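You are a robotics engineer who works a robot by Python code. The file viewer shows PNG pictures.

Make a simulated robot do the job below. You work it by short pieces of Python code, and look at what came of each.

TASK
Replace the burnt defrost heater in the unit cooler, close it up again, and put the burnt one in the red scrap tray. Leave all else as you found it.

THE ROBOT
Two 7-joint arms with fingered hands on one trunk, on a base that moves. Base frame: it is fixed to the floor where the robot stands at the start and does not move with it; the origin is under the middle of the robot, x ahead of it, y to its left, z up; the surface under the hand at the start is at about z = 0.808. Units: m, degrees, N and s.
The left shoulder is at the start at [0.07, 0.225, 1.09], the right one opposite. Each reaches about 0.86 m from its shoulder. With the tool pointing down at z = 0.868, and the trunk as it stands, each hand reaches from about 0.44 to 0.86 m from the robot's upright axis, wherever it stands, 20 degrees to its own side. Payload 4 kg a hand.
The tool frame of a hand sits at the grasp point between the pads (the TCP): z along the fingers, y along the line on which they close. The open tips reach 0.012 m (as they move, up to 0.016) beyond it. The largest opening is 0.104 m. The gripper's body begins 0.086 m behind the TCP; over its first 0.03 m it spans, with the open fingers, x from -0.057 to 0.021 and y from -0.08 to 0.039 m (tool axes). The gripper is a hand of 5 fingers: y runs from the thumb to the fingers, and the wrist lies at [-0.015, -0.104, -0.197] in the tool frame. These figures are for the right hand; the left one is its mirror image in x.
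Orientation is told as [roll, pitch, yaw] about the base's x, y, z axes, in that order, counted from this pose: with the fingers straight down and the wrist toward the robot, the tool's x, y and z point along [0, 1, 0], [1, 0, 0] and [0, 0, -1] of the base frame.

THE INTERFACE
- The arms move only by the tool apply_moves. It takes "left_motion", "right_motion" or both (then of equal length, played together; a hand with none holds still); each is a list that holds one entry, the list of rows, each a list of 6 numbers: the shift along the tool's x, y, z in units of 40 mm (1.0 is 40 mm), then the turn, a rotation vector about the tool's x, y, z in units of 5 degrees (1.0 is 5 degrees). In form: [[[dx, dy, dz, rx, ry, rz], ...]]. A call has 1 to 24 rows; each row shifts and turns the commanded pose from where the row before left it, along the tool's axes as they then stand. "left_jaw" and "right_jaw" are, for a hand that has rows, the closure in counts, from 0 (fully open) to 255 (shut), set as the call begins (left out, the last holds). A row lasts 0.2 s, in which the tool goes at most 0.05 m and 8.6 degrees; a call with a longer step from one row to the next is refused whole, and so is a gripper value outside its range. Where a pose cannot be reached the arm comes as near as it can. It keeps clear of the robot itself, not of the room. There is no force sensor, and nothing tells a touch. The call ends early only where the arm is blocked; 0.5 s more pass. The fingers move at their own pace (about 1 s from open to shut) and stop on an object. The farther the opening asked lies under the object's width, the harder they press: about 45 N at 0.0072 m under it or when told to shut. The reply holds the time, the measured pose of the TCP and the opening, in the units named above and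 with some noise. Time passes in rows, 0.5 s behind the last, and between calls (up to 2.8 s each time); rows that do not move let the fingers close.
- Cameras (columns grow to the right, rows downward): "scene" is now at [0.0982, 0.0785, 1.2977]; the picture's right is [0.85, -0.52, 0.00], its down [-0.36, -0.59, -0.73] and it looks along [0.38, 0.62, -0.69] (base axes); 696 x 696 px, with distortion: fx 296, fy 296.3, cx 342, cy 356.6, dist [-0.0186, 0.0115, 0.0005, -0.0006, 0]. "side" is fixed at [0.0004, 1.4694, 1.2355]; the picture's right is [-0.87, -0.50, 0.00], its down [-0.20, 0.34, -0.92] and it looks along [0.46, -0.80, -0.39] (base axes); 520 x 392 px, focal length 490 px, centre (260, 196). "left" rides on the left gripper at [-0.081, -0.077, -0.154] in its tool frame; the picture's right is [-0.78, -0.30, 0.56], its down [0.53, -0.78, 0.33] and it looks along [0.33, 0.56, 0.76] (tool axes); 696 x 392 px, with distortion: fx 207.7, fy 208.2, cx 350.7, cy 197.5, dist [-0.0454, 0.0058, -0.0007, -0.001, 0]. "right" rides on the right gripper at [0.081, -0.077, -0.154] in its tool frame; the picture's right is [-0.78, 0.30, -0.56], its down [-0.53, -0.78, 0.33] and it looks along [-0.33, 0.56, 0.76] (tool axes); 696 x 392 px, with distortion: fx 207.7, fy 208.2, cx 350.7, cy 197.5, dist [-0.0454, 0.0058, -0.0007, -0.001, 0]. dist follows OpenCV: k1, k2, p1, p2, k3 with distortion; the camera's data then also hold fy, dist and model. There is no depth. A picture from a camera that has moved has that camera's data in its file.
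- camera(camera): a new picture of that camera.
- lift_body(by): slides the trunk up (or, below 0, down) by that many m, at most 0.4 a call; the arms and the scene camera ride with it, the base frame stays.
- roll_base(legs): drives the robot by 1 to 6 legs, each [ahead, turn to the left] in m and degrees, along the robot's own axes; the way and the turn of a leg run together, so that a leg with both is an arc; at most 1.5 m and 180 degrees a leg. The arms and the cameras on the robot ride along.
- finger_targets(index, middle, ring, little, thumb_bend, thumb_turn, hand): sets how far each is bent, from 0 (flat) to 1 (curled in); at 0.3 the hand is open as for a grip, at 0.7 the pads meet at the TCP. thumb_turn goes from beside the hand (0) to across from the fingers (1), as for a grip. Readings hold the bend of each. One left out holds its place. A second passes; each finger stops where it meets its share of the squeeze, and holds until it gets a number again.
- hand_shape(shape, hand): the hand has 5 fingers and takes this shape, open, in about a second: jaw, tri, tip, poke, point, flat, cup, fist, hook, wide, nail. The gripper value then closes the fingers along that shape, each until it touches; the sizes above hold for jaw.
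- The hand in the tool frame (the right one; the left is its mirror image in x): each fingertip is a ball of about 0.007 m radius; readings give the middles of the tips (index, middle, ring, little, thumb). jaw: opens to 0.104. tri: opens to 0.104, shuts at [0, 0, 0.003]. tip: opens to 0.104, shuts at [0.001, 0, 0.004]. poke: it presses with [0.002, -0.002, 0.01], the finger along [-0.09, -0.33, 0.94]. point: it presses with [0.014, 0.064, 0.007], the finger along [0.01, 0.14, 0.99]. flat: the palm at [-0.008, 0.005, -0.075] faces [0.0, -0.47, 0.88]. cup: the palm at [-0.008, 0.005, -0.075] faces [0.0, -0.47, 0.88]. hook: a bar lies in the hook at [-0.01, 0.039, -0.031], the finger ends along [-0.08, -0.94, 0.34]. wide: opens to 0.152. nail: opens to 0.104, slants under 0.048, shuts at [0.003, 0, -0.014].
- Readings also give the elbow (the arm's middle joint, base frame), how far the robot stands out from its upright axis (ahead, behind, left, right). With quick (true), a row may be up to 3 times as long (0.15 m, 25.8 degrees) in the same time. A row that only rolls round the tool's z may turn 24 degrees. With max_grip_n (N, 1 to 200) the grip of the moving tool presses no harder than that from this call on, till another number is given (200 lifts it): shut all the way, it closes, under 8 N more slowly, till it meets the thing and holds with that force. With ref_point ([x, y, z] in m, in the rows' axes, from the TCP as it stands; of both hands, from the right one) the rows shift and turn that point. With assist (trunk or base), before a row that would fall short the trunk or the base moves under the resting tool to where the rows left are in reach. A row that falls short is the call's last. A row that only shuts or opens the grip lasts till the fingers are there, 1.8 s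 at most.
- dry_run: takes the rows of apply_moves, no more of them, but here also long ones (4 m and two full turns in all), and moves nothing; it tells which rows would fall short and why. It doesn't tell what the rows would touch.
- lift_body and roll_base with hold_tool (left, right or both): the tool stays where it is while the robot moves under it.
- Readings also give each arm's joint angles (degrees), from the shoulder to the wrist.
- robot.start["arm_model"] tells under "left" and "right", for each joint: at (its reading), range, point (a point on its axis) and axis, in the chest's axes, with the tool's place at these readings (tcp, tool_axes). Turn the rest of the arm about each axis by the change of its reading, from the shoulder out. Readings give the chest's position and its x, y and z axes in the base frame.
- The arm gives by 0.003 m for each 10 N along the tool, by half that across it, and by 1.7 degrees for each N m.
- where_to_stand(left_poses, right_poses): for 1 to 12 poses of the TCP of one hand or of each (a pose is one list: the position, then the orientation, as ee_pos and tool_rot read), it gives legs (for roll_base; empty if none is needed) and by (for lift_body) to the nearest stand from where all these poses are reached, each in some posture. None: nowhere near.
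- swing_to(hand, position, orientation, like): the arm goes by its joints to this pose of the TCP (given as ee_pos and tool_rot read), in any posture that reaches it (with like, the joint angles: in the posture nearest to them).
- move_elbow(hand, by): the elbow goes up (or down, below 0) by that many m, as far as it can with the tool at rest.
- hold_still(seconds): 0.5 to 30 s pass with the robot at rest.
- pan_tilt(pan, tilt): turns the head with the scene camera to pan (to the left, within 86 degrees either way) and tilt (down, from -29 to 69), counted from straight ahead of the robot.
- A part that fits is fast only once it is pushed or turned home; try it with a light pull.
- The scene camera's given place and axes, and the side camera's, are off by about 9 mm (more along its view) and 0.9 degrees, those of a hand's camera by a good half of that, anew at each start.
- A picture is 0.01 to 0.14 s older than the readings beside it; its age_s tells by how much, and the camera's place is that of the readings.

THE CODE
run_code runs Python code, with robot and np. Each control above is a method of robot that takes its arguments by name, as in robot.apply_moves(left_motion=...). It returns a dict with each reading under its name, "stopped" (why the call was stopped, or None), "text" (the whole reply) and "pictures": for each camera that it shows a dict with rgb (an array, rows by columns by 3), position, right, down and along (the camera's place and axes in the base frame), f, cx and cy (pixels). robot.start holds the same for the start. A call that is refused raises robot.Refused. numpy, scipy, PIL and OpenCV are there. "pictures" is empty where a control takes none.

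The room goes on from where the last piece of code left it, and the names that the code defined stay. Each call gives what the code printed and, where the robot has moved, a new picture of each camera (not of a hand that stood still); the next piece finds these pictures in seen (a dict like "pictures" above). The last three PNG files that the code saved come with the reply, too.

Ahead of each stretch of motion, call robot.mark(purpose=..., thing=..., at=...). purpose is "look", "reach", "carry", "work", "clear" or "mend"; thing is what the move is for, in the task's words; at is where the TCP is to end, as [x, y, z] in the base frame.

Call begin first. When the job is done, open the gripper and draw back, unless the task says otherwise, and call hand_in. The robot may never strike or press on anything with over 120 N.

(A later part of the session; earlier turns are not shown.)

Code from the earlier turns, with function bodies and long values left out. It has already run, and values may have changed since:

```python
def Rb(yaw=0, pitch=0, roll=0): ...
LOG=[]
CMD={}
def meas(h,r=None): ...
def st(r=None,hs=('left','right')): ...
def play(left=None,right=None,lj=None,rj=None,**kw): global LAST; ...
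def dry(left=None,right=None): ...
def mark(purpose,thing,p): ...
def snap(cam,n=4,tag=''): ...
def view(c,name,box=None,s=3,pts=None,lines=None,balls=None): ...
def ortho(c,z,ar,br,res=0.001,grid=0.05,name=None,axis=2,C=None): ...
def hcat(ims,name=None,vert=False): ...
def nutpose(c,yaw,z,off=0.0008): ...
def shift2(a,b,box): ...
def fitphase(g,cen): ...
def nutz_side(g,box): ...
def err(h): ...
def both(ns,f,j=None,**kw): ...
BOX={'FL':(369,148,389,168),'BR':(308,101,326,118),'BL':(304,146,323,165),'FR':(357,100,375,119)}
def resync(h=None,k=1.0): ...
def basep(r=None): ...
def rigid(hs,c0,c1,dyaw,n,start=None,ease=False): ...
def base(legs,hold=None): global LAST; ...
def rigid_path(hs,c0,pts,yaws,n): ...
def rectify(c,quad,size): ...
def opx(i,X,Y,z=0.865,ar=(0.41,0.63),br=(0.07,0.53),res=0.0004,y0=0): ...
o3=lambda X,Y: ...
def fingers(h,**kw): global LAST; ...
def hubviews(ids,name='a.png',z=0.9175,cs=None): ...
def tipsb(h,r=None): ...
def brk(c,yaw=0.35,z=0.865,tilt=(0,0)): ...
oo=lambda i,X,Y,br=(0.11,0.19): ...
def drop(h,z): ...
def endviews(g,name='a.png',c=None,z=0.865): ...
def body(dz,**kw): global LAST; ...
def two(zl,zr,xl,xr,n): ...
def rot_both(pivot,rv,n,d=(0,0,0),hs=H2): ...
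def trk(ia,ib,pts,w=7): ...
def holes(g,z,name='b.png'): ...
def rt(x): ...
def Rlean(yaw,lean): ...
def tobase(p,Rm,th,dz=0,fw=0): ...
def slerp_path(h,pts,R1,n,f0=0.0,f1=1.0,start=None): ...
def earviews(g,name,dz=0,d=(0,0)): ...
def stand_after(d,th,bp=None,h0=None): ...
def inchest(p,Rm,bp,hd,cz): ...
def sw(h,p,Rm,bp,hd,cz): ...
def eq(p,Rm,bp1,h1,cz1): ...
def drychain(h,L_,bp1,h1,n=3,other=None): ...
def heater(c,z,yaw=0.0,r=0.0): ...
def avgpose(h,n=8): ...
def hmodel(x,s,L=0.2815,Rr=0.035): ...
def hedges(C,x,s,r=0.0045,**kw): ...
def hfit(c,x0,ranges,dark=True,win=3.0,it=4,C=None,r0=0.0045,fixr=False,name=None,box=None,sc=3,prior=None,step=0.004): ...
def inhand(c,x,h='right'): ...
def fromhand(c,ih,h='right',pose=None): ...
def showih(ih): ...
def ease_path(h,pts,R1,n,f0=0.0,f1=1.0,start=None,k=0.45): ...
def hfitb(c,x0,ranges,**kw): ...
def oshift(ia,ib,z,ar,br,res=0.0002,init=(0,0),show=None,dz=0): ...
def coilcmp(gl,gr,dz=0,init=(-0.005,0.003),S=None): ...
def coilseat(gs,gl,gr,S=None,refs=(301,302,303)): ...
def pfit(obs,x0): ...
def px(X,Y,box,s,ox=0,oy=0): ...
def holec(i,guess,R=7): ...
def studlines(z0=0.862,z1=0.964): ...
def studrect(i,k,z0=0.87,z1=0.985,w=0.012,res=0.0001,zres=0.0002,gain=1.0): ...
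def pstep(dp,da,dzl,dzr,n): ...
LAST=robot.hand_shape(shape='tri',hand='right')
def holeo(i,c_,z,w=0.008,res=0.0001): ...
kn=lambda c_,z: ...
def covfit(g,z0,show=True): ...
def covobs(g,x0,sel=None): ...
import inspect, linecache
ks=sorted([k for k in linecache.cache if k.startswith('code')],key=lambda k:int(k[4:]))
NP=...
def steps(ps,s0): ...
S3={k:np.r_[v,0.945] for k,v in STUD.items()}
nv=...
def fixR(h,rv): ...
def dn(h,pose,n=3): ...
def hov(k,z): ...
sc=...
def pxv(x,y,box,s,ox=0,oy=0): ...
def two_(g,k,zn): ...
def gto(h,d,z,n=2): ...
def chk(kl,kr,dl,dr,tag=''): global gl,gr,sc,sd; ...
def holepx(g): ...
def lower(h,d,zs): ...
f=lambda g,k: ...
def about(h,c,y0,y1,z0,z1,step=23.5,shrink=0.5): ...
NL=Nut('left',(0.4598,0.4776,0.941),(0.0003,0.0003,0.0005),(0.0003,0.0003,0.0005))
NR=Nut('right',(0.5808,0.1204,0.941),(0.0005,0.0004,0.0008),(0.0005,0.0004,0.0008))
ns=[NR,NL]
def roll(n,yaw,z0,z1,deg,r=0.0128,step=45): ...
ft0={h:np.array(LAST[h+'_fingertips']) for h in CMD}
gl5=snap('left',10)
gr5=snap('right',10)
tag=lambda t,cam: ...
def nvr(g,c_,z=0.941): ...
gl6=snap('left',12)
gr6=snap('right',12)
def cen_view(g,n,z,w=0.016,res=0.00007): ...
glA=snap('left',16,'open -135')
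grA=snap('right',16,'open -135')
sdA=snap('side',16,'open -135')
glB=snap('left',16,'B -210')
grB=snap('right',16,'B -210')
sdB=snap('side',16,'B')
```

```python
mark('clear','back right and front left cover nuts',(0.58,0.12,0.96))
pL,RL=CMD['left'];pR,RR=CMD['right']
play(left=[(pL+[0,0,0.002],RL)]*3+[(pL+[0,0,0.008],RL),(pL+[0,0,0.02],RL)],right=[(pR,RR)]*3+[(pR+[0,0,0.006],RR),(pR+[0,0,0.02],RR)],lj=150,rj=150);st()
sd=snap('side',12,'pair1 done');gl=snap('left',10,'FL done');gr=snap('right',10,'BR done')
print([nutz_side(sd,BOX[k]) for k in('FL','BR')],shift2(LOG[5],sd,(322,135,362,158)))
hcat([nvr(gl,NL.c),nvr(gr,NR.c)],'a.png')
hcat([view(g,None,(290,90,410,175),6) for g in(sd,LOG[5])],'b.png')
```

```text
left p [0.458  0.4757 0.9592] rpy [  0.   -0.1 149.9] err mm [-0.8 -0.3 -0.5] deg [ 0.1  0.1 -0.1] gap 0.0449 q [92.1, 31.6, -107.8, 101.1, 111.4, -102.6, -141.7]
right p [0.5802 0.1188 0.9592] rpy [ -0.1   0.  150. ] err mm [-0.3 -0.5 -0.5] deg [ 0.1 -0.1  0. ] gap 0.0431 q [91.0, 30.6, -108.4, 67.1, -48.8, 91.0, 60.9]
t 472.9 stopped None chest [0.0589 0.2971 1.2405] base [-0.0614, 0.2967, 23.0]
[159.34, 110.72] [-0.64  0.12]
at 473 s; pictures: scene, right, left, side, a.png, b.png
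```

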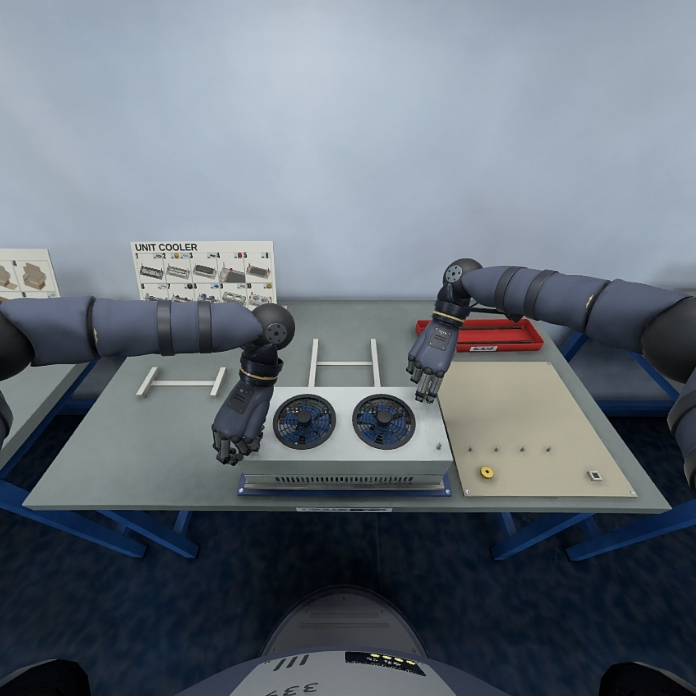

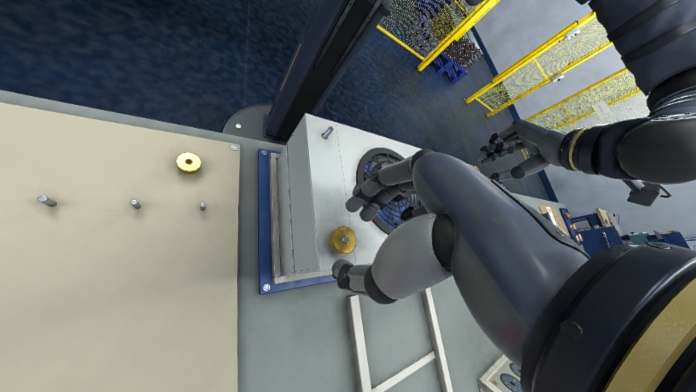

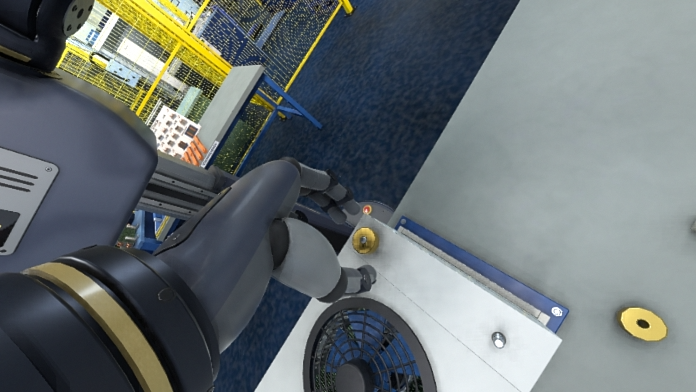

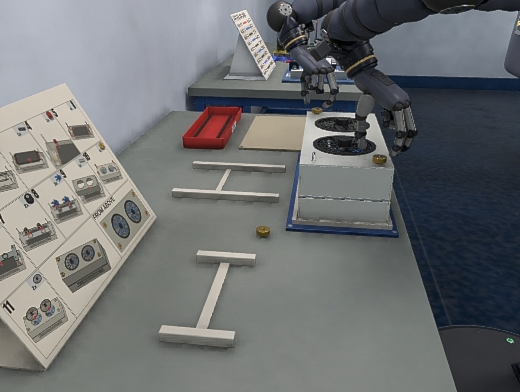

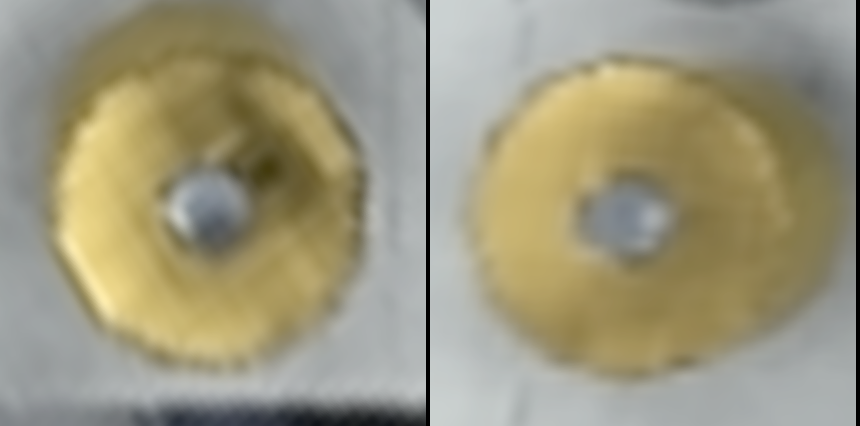

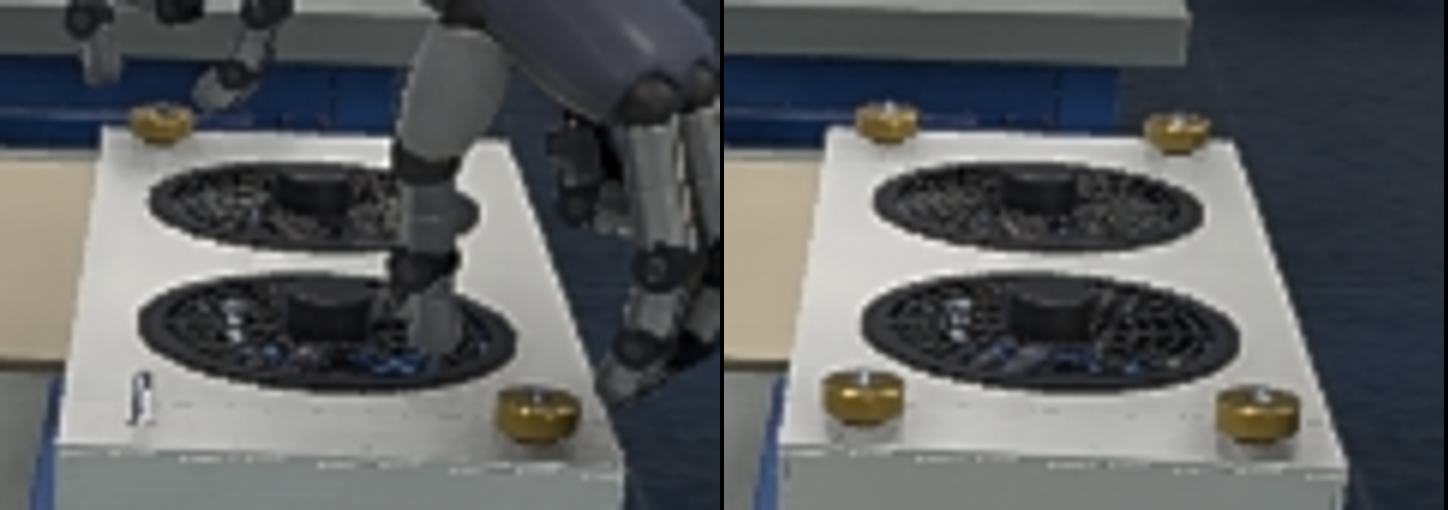

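```python
NP['BL'][:2]=(0.6635,0.5458)
pL=CMD['left'][0];pR=CMD['right'][0]
l1=ease_path('left',[pL+[0.012,0.004,0.022],(0.56,0.525,1.0),(0.645,0.552,0.95),NP['BL']+[0,0.002,0.06],NP['BL']+[0,0,0.022]],Rb(-68),21,f0=0.0,f1=0.93,k=0.1)
r1=ease_path('right',[pR+[-0.006,-0.008,0.02],(0.53,0.04,0.99),(0.475,-0.010,0.93),NP['FR']+[0,-0.001,0.06],NP['FR']+[0,0,0.022]],Rb(-60),21,f0=0.0,f1=0.95,k=0.1)
print(steps(l1,CMD['left']),steps(r1,CMD['right']))
r=dry(left=l1,right=r1)
ok='every row' in r['text']
dry(left=[l1[i] for i in(3,7,11,15,20)]+[nutpose(NP['BL'],-68,0.8128),(np.array([0.65,0.55,0.95]),Rb(-30)),(np.array([0.60,0.50,0.99]),Rb(10))]+[nutpose(S3['BL'],y,0.945) for y in(45,20,-10,-40,-70,-100,-115,-130,-145,-160,-180)],
    right=[r1[i] for i in(3,7,11,15,20)]+[nutpose(NP['FR'],-60,0.8215),(np.array([0.465,0.0,0.93]),Rb(-25)),(np.array([0.46,0.07,0.985]),Rb(10))]+[nutpose(S3['FR'],y,0.945) for y in(45,20,-10,-40,-70,-100,-115,-130,-145,-160,-180)])
if ok and max(steps(l1,CMD['left'])[1],steps(r1,CMD['right'])[1])<8.6:
    mark('reach','front right and back left cover nuts',NP['FR'])
    play(left=l1,right=r1);st()
    gl=snap('left',8,'over nut BL');gr=snap('right',8,'over nut FR')
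    hcat([nv(gl,NP['BL']),nv(gr,NP['FR'])],'a.png')
```

```text
(np.float64(0.0199), np.float64(7.7)) (np.float64(0.0168), np.float64(7.9))
every row is in reach
left fingertips at the last pose, as now bent (base frame): [[0.415, 0.733, 0.831], [0.428, 0.746, 0.831], [0.414, 0.782, 0.891], [0.42, 0.792, 0.897], [0.379, 0.783, 0.832]]
right fingertips at the last pose, as now bent (base frame): [[0.457, 0.16, 0.839], [0.446, 0.145, 0.839], [0.409, 0.154, 0.899], [0.401, 0.145, 0.905], [0.406, 0.186, 0.84]]
every row is in reach
left fingertips at the last pose, as now bent (base frame): [[0.32, 0.661, 0.94], [0.327, 0.644, 0.94], [0.366, 0.644, 1.0], [0.372, 0.634, 1.006], [0.38, 0.675, 0.941]]
right fingertips at the last pose, as now bent (base frame): [[0.357, 0.27, 0.94], [0.35, 0.287, 0.94], [0.376, 0.315, 1.0], [0.372, 0.327, 1.006], [0.405, 0.302, 0.941]]
left p [0.6635 0.5453 0.8343] rpy [ -0.    0.1 -68.2] err mm [ 0.  -0.5 -1.7] deg [ 0.1  0.  -0.2] gap 0.0437 q [76.7, 42.5, -106.2, 63.8, 131.7, -42.8, -71.1]
right p [ 0.4615 -0.0104  0.8425] rpy [ -0.   -0.2 -60. ] err mm [ 0.3 -0.2 -1.5] deg [-0.2 -0.1 -0. ] gap 0.0433 q [87.0, 52.6, -129.7, 125.1, -140.9, 88.9, -31.5]
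t 478.3 stopped None chest [0.0598 0.2963 1.2368] base [-0.0614, 0.2967, 23.0]
at 478 s; pictures: scene, right, left, side, a.png
```

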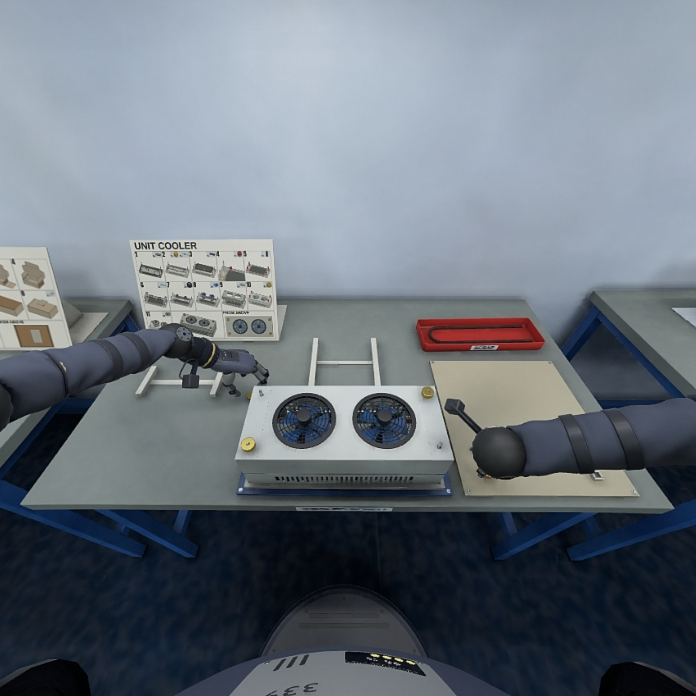

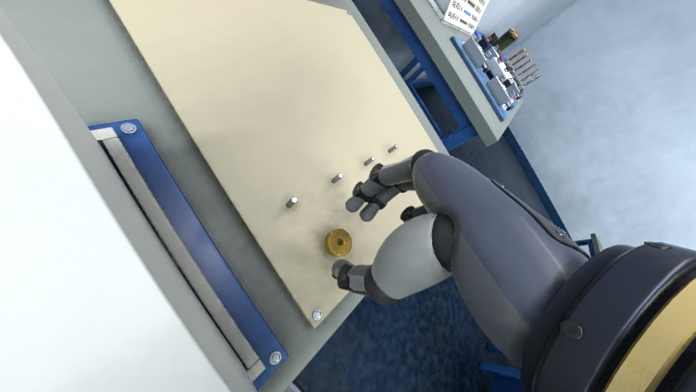

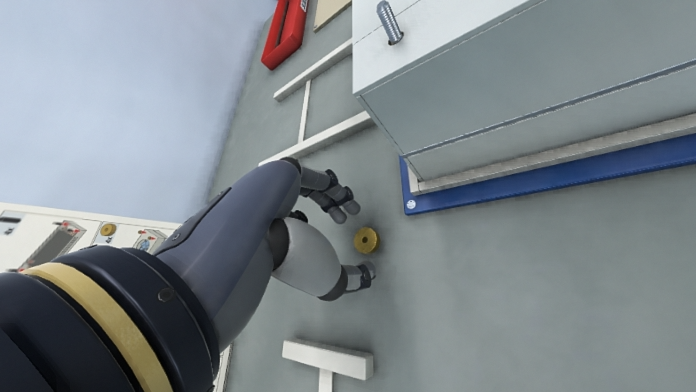

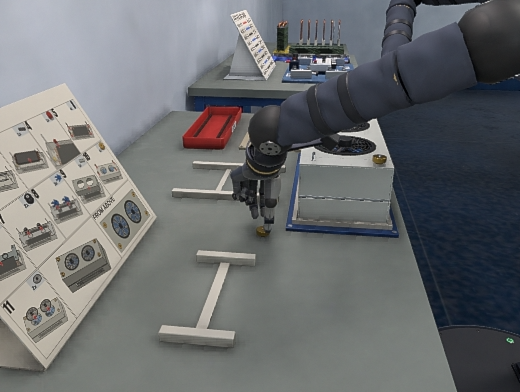

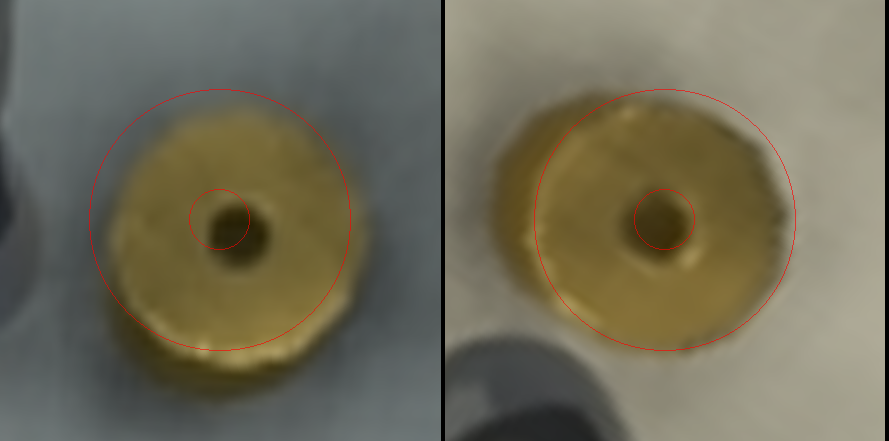

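```python
resync(k=0.7)
NP['BL'][:2]=(0.6622,0.5441);NP['FR'][:2]=(0.4606,-0.0097)
play(left=dn('left',nutpose(NP['BL'],-68,0.8130)),right=dn('right',nutpose(NP['FR'],-60,0.8212)));st()
gl=snap('left',6,'at nut BL');gr=snap('right',6,'at nut FR')
print(holepx(gl),holepx(gr))
if np.abs(holepx(gl)-[352,238.5]).max()<3 and np.abs(holepx(gr)-[353,236]).max()<3:
    play(left=[CMD['left']]*5,right=[CMD['right']]*5,lj=220,rj=220,max_grip_n=12);st()
    gl=snap('left',8,'grip nut BL');gr=snap('right',8,'grip nut FR');print(holepx(gl),holepx(gr))
hcat([view(gl,None,(305,190,405,290),6,pts=[meas('left')[0]]),view(gr,None,(305,190,405,290),6,pts=[meas('right')[0]])],'a.png')
```

```text
left p [0.663  0.545  0.8135] rpy [ -0.    0.1 -68.1] err mm [1.1 0.1 0.5] deg [ 0.1  0.  -0.1] gap 0.0437 q [74.1, 41.4, -105.1, 61.8, 131.9, -42.3, -72.8]
right p [ 0.4609 -0.0092  0.8207] rpy [ -0.   -0.2 -60.1] err mm [ 0.7 -0.2 -0.5] deg [-0.2 -0.1 -0.1] gap 0.0433 q [83.6, 51.4, -129.2, 123.0, -142.8, 88.3, -30.4]
t 479.4 stopped None chest [0.06   0.2966 1.2328] base [-0.0614, 0.2967, 23.0]
[351.4182 236.8305] [353.4335 234.156 ]
left p [0.6629 0.5451 0.8133] rpy [ -0.    0.1 -68.1] err mm [1.  0.3 0.3] deg [ 0.1  0.  -0.1] gap 0.0183 q [74.1, 41.5, -105.1, 61.8, 131.9, -42.3, -72.8]
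right p [ 0.4611 -0.0094  0.8209] rpy [ -0.   -0.2 -60. ] err mm [ 0.9 -0.4 -0.3] deg [-0.2 -0.1 -0. ] gap 0.0204 q [83.7, 51.5, -129.2, 123.0, -142.8, 88.2, -30.4]
t 481.5 stopped None chest [0.0602 0.2968 1.2328] base [-0.0614, 0.2967, 23.0]
[351.3616 238.1481] [353.0106 233.4479]
at 481 s; pictures: scene, right, left, side, a.png
```

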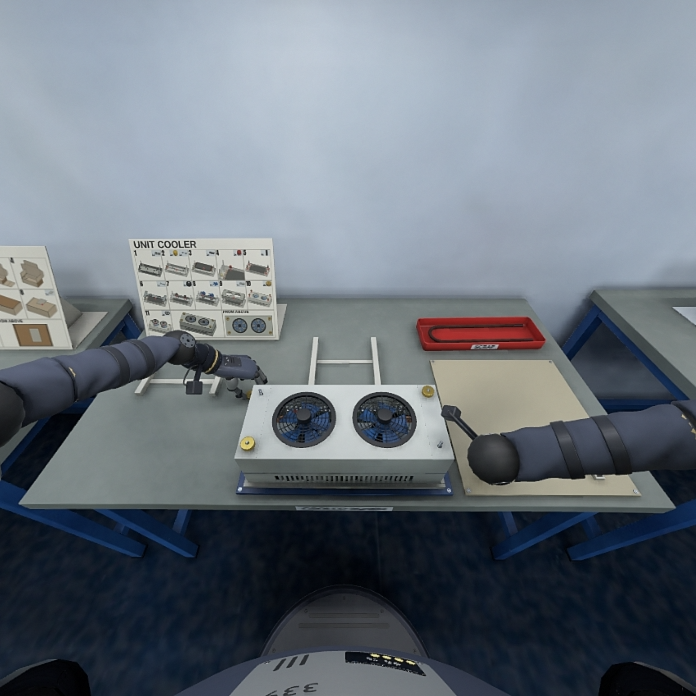

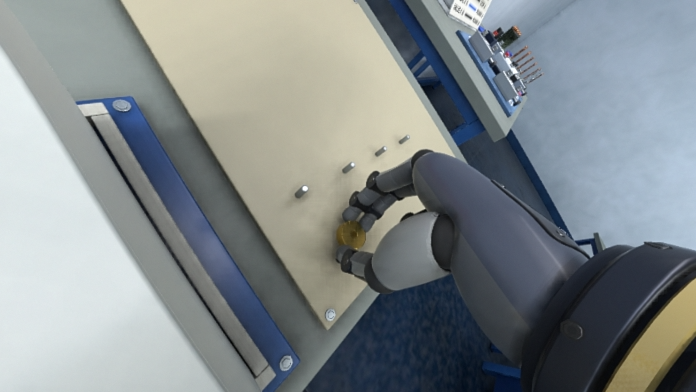

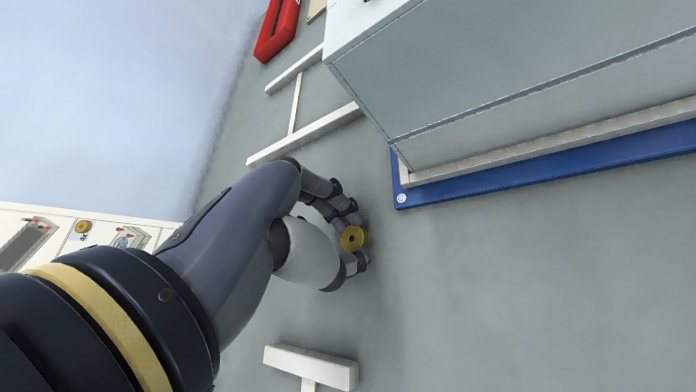

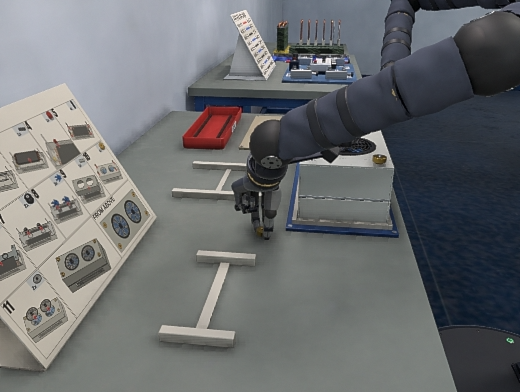

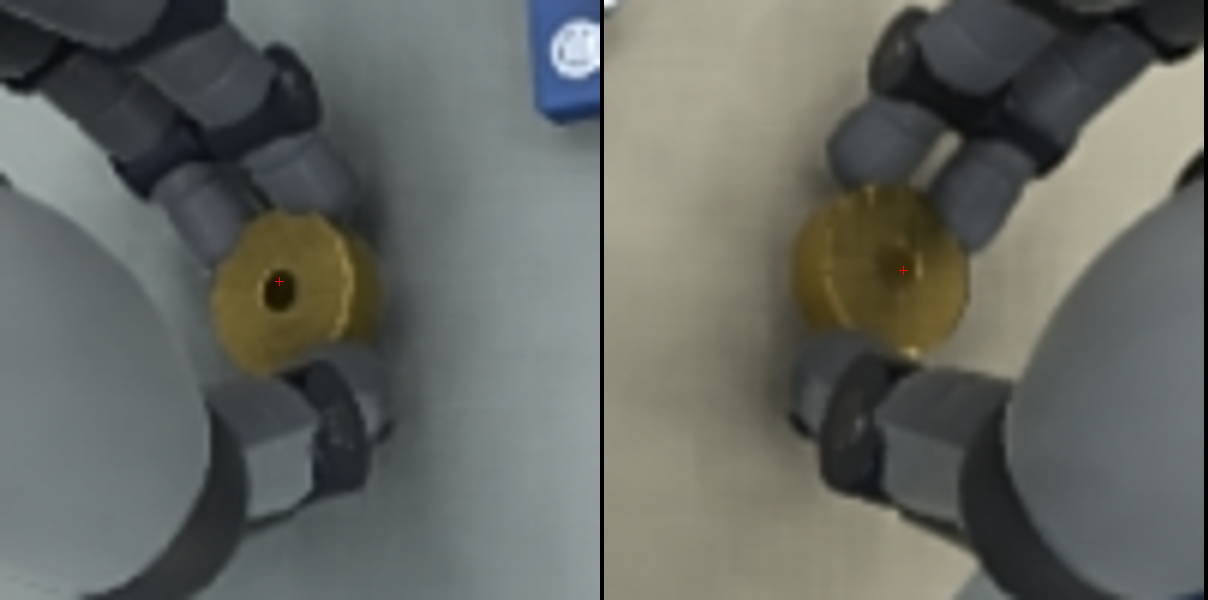

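```python
pl=CMD['left'][0];pr=CMD['right'][0]
l1=ease_path('left',[pl+[0,0.001,0.03],(0.658,0.548,0.93),(0.625,0.52,0.988),hov('BL',0.985)+[0.009,0.007,0],hov('BL',0.971)+[0.0016,0.0006,0]],Rb(35),16,f0=0.02,f1=1.0,k=0.25)
r1=ease_path('right',[pr+[0,0,0.03],(0.461,0.005,0.93),(0.46,0.06,0.985),hov('FR',0.985)+[0,-0.012,0],hov('FR',0.971)],Rb(40),16,f0=0.02,f1=1.0,k=0.25)
print(steps(l1,CMD['left']),steps(r1,CMD['right']))
r=dry(left=l1,right=r1)
if 'every row' in r['text'] and max(steps(l1,CMD['left'])[1],steps(r1,CMD['right'])[1])<8.6:
    mark('carry','front right and back left cover nuts',hov('FR',0.945))
    play(left=l1,right=r1);st()
    def chk(kl,kr,dl,dr,tag='',z1=0.985):
        global gl,gr,sd,sc
        gl=snap('left',10,tag);gr=snap('right',10,tag);sd=snap('side',12,tag);sc=snap('scene',8,tag)
        zl=(meas('left')[0][2]+CMD['left'][0][2])/2;zr=(meas('right')[0][2]+CMD['right'][0][2])/2
        hcat([two_(gl,kl,zl+dl),two_(gr,kr,zr+dr)],'a.png',vert=True)
        f=lambda g,k:studrect(g['id'],k,z0=0.915,z1=z1,w=0.014,zres=0.0001)
        hcat([f(gl,kl),f(sd,kl),f(sc,kl),f(gr,kr),f(sd,kr),f(sc,kr)],'b.png')
        print(holepx(gl),holepx(gr))
    chk('BL','FR',0.0008,0.001,'nuts over BL FR')
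```

```text
(np.float64(0.0216), np.float64(7.5)) (np.float64(0.0207), np.float64(7.3))
every row is in reach
left fingertips at the last pose, as now bent (base frame): [[0.365, 0.672, 0.969], [0.351, 0.682, 0.968], [0.327, 0.674, 1.037], [0.316, 0.678, 1.042], [0.341, 0.65, 0.969]]
right fingertips at the last pose, as now bent (base frame): [[0.378, 0.308, 0.967], [0.393, 0.3, 0.967], [0.397, 0.273, 1.036], [0.407, 0.268, 1.041], [0.369, 0.275, 0.968]]
left p [0.5806 0.4773 0.9725] rpy [ 0.1  0.1 35.1] err mm [ 0.5 -0.3  1.5] deg [0.  0.1 0.1] gap 0.0186 q [103.3, 36.5, -115.9, 115.7, 57.9, -85.5, 118.8]
right p [0.4614 0.1201 0.9696] rpy [ 0.   0.2 39.9] err mm [ 1.4  0.1 -1.4] deg [-0.1  0.2 -0.1] gap 0.0204 q [105.2, 69.4, -120.0, 138.0, -122.4, 44.7, -138.7]
t 485.2 stopped None chest [0.0594 0.2975 1.2222] base [-0.0614, 0.2967, 23.0]
[351.4152 239.2755] [352.9789 233.8017]
at 485 s; pictures: scene, right, left, side, a.png, b.png
```

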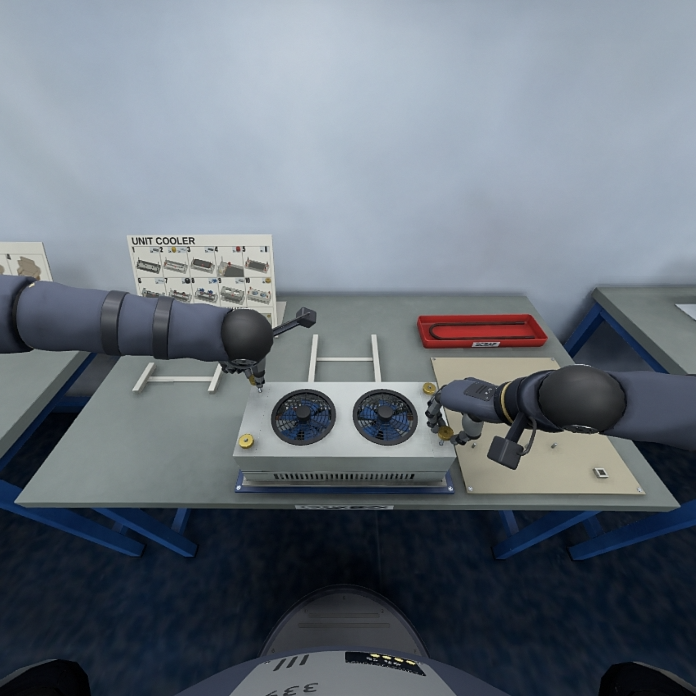

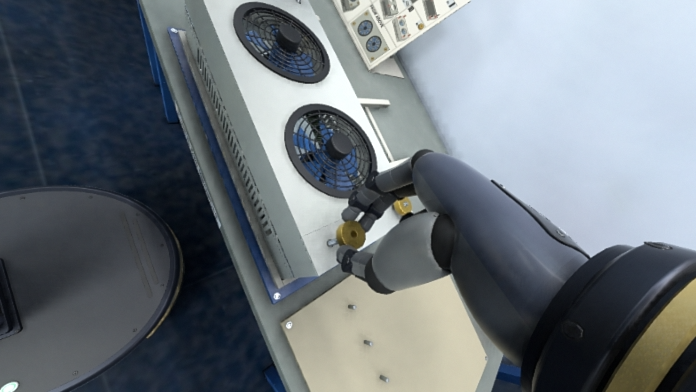

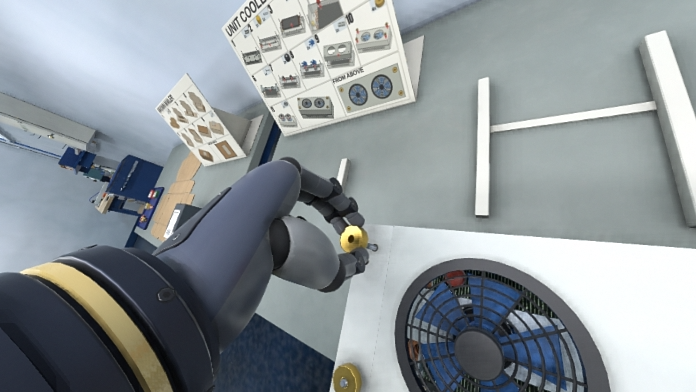

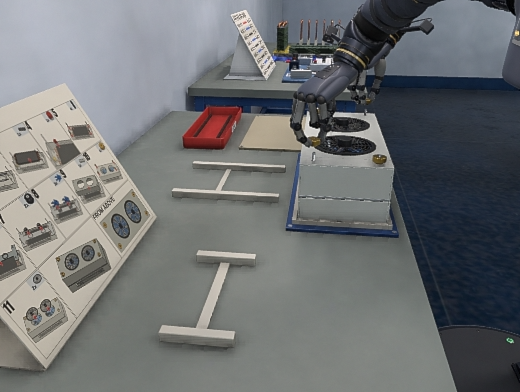

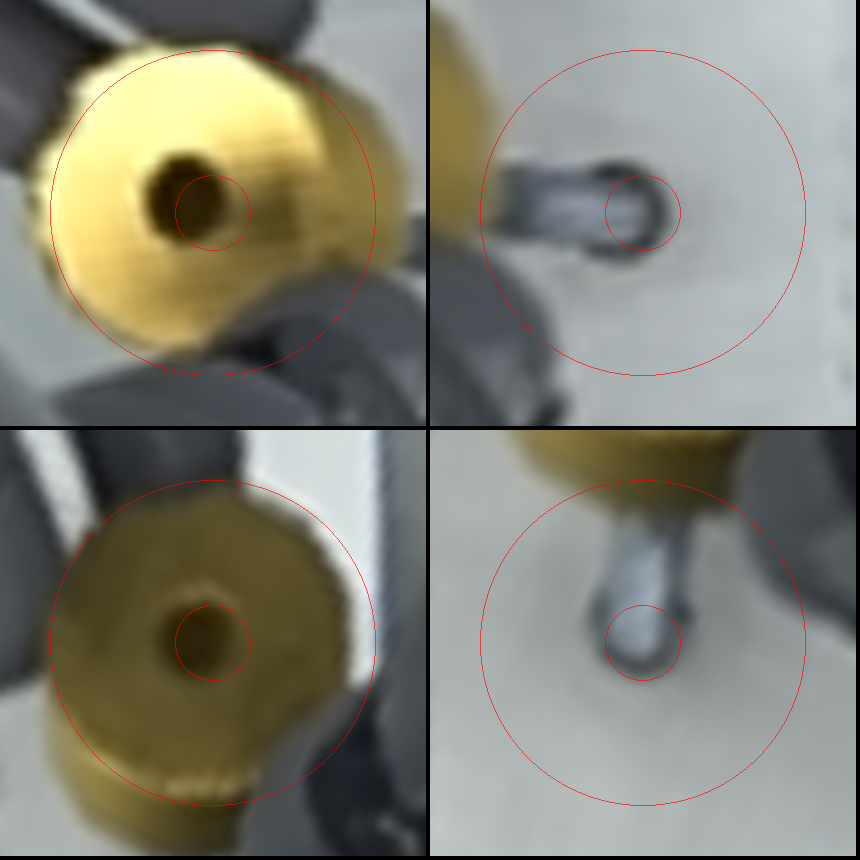

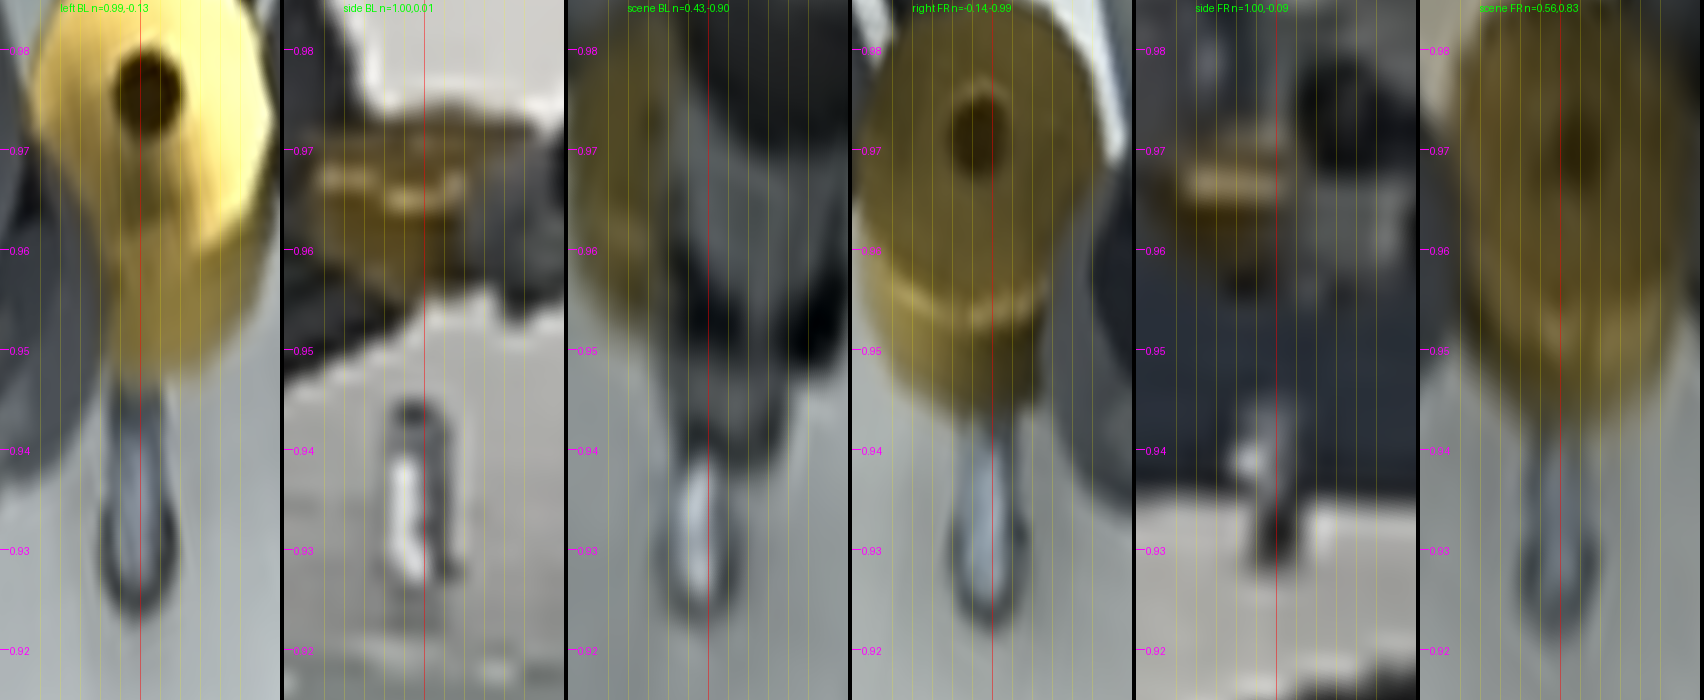

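```python
play(left=gto('left',(-1.2,-0.2),0.9595),right=gto('right',(0,-0.9),0.9608));st()
chk('BL','FR',0.0008,0.0003,'nuts just above 2',z1=0.975)
```

```text
left p [0.5792 0.4769 0.9595] rpy [ 0.1  0.1 35. ] err mm [ 0.3 -0.5  0. ] deg [ 0.   0.1 -0. ] gap 0.0194 q [103.0, 36.7, -115.9, 115.9, 57.5, -85.6, 118.9]
right p [0.4607 0.1193 0.9607] rpy [ 0.1 -0.1 39.7] err mm [ 0.7  0.2 -0.1] deg [ 0.1 -0.  -0.3] gap 0.0204 q [105.8, 69.6, -120.8, 138.1, -122.7, 44.4, -138.5]
t 486.0 stopped None chest [0.0582 0.2964 1.2136] base [-0.0614, 0.2967, 23.0]
[351.408  239.0355] [352.9001 233.8922]
at 486 s; pictures: scene, right, left, side, a.png, b.png
```

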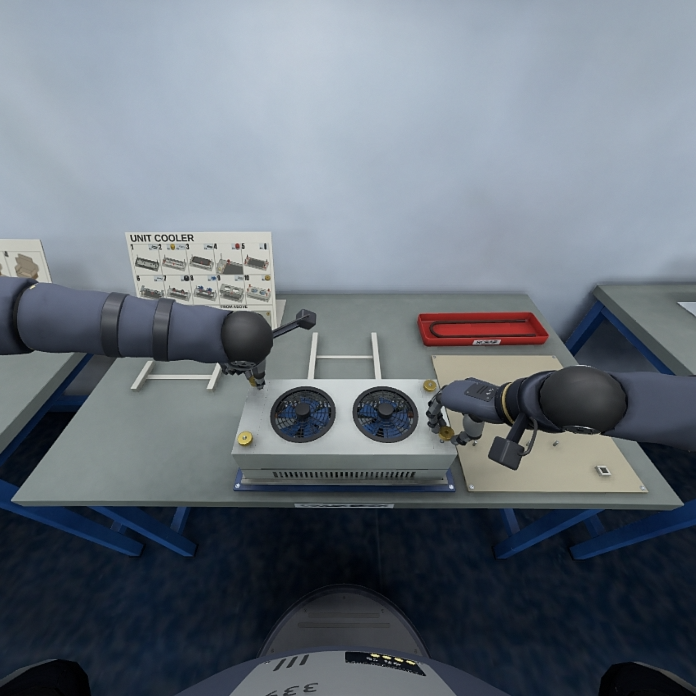

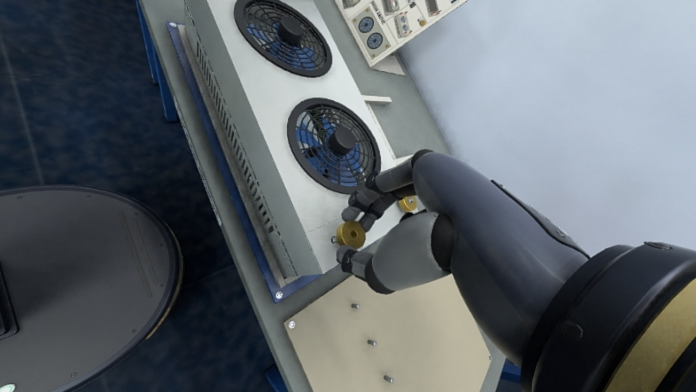

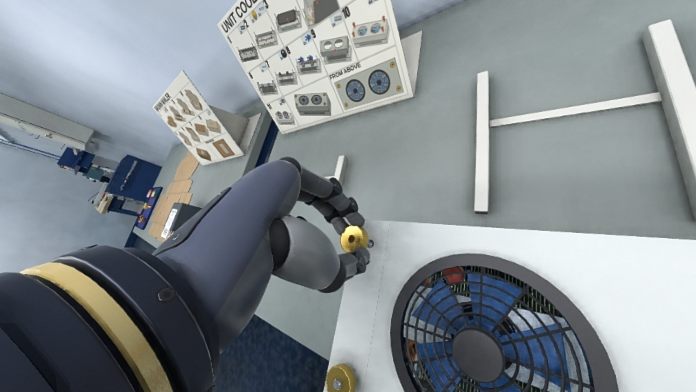

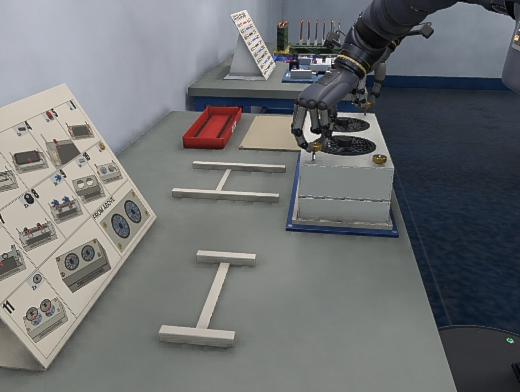

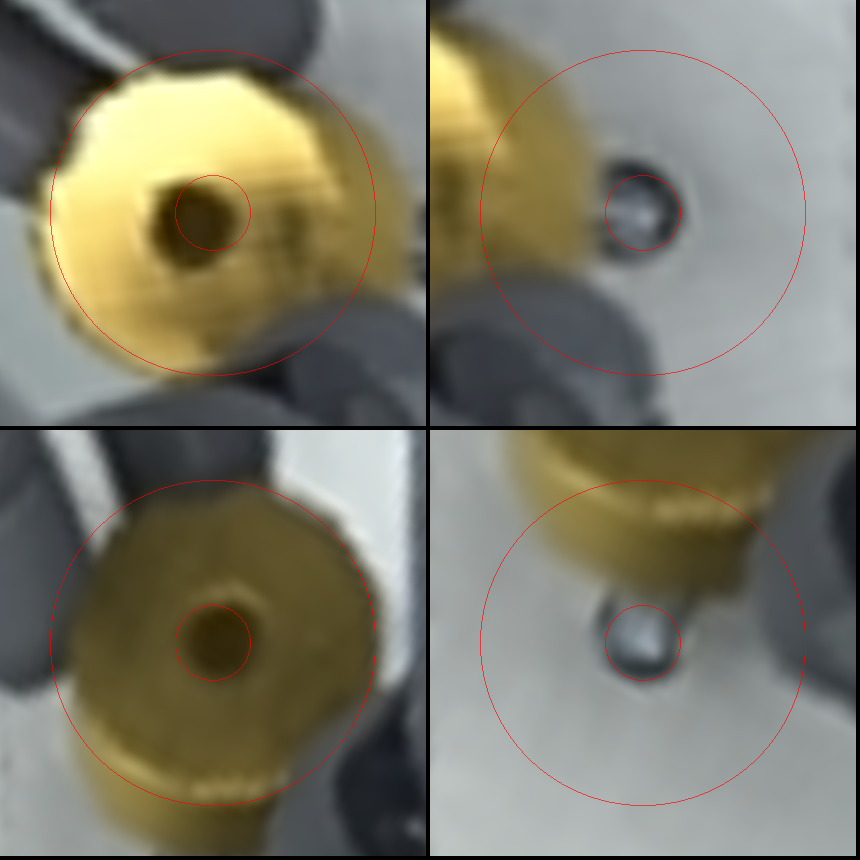

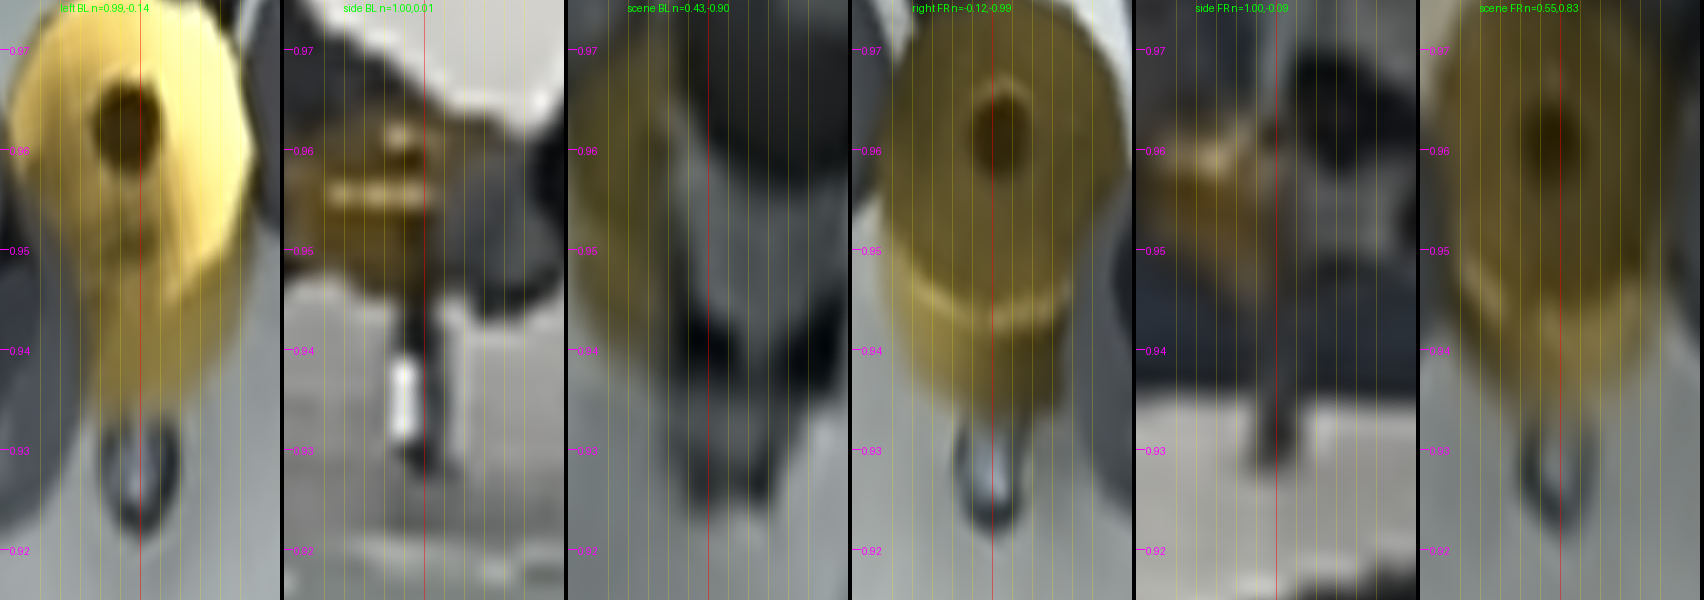

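```python
h0=(holepx(gl),holepx(gr))
play(left=lower('left',(0.7,-0.5),(0.9588,0.9565,0.954)),right=lower('right',(0.3,0.5),(0.9598,0.9572,0.9545)));st()
gl=snap('left',8);gr=snap('right',8);dl,dr=holepx(gl)-h0[0],holepx(gr)-h0[1];print(dl,dr)
hcat([view(gl,None,(333,218,383,262),14),view(gr,None,(322,214,372,258),14)],'b.png')
if max(np.abs(dl).max(),np.abs(dr).max())<1.0 and max(err('left')[2],err('right')[2])<0.0025:
    play(left=lower('left',(0,0),(0.951,0.948,0.9452,0.9435)),right=lower('right',(0,0),(0.951,0.948,0.9455,0.9438)));st()
    gl=snap('left',8,'nut on BL');gr=snap('right',8,'nut on FR');sd=snap('side',10,'nuts on 2')
    hcat([view(gl,None,(333,218,383,262),14),view(gr,None,(322,214,372,258),14)],'a.png')
    hcat([nv(gl,hov('BL',0.9452),w=0.017,res=0.00007),nv(gr,hov('FR',0.9452),w=0.017,res=0.00007)],'c.png')
```

```text
left p [0.5798 0.476  0.9536] rpy [ 0.2  0.1 35. ] err mm [ 0.2 -0.9 -0.4] deg [ 0.1  0.2 -0. ] gap 0.0194 q [102.1, 36.4, -116.1, 115.5, 56.8, -85.2, 119.2]
right p [0.4604 0.1193 0.9556] rpy [ 0.  -0.1 39.7] err mm [ 0.1 -0.3  1.1] deg [ 0.1 -0.1 -0.3] gap 0.018 q [104.6, 69.2, -120.9, 137.7, -124.2, 44.0, -137.7]
t 487.1 stopped None chest [0.0584 0.2965 1.2136] base [-0.0614, 0.2967, 23.0]
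[-0.0317  0.2759] [ 8.7243 -5.9942]
at 487 s; pictures: scene, right, left, side, b.png
```

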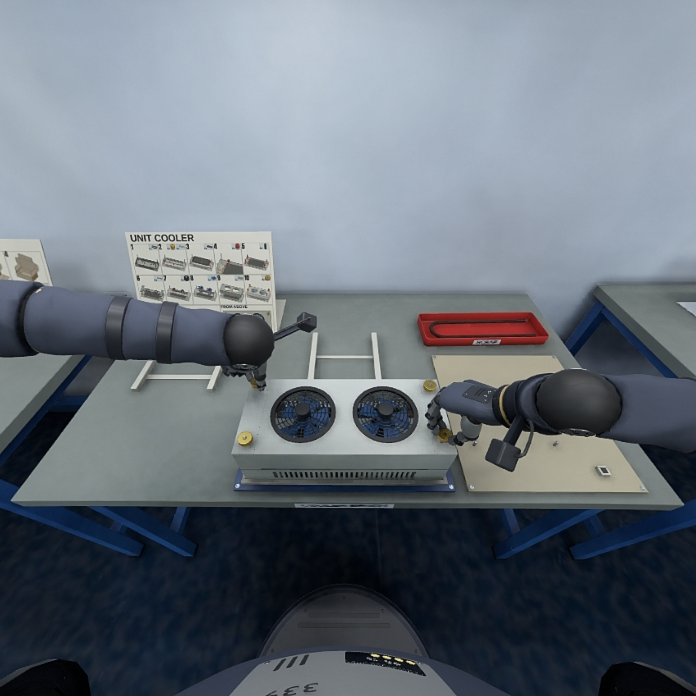

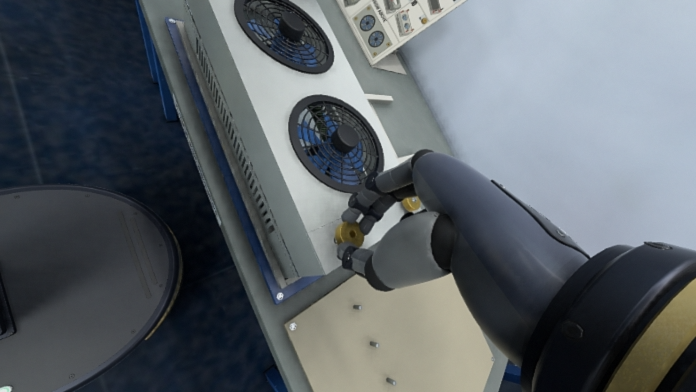

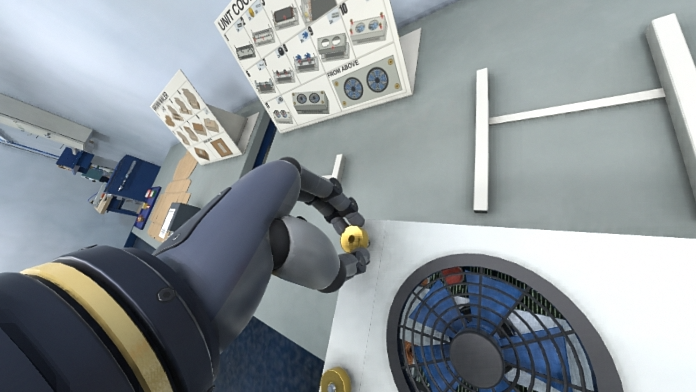

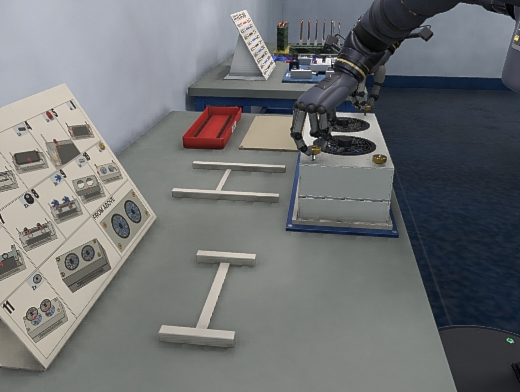

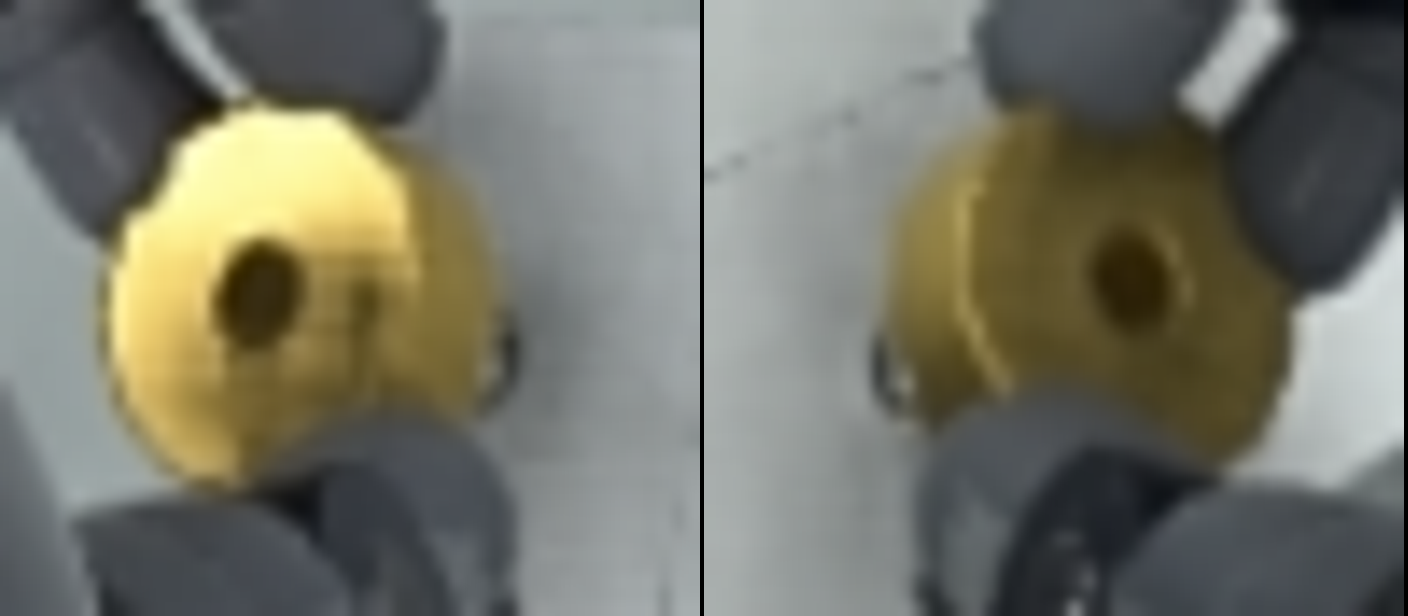

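```python
gprev=tag('nuts just above 2','right');sd=snap('side',12);sc=snap('scene',10)
print(LAST['right_fingertips'],gprev['r']['right_fingertips'])
f=lambda g,k:studrect(g['id'],k,z0=0.915,z1=0.975,w=0.018,zres=0.0001)
hcat([f(gr,'FR'),f(sd,'FR'),f(sc,'FR')],'b.png')
hcat([view(g,None,(320,195,390,275),9) for g in(gprev,gr)],'a.png')
hcat([view(g,None,(420,410,475,460),12) for g in(tag('nuts just above 2','scene'),sc)],'c.png')
```

```text
[[0.0078, 0.0143, 0.0031], [-0.0097, 0.0134, 0.0028], [-0.0249, -0.0047, -0.0646], [-0.0359, -0.0063, -0.0706], [0.0011, -0.0137, 0.0025]] [[0.0081, 0.0162, 0.0045], [-0.0082, 0.016, 0.0046], [-0.0245, -0.0047, -0.0649], [-0.037, -0.0054, -0.0711], [-0.0004, -0.0169, 0.0022]]
at 487 s; pictures: b.png, a.png, c.png
```

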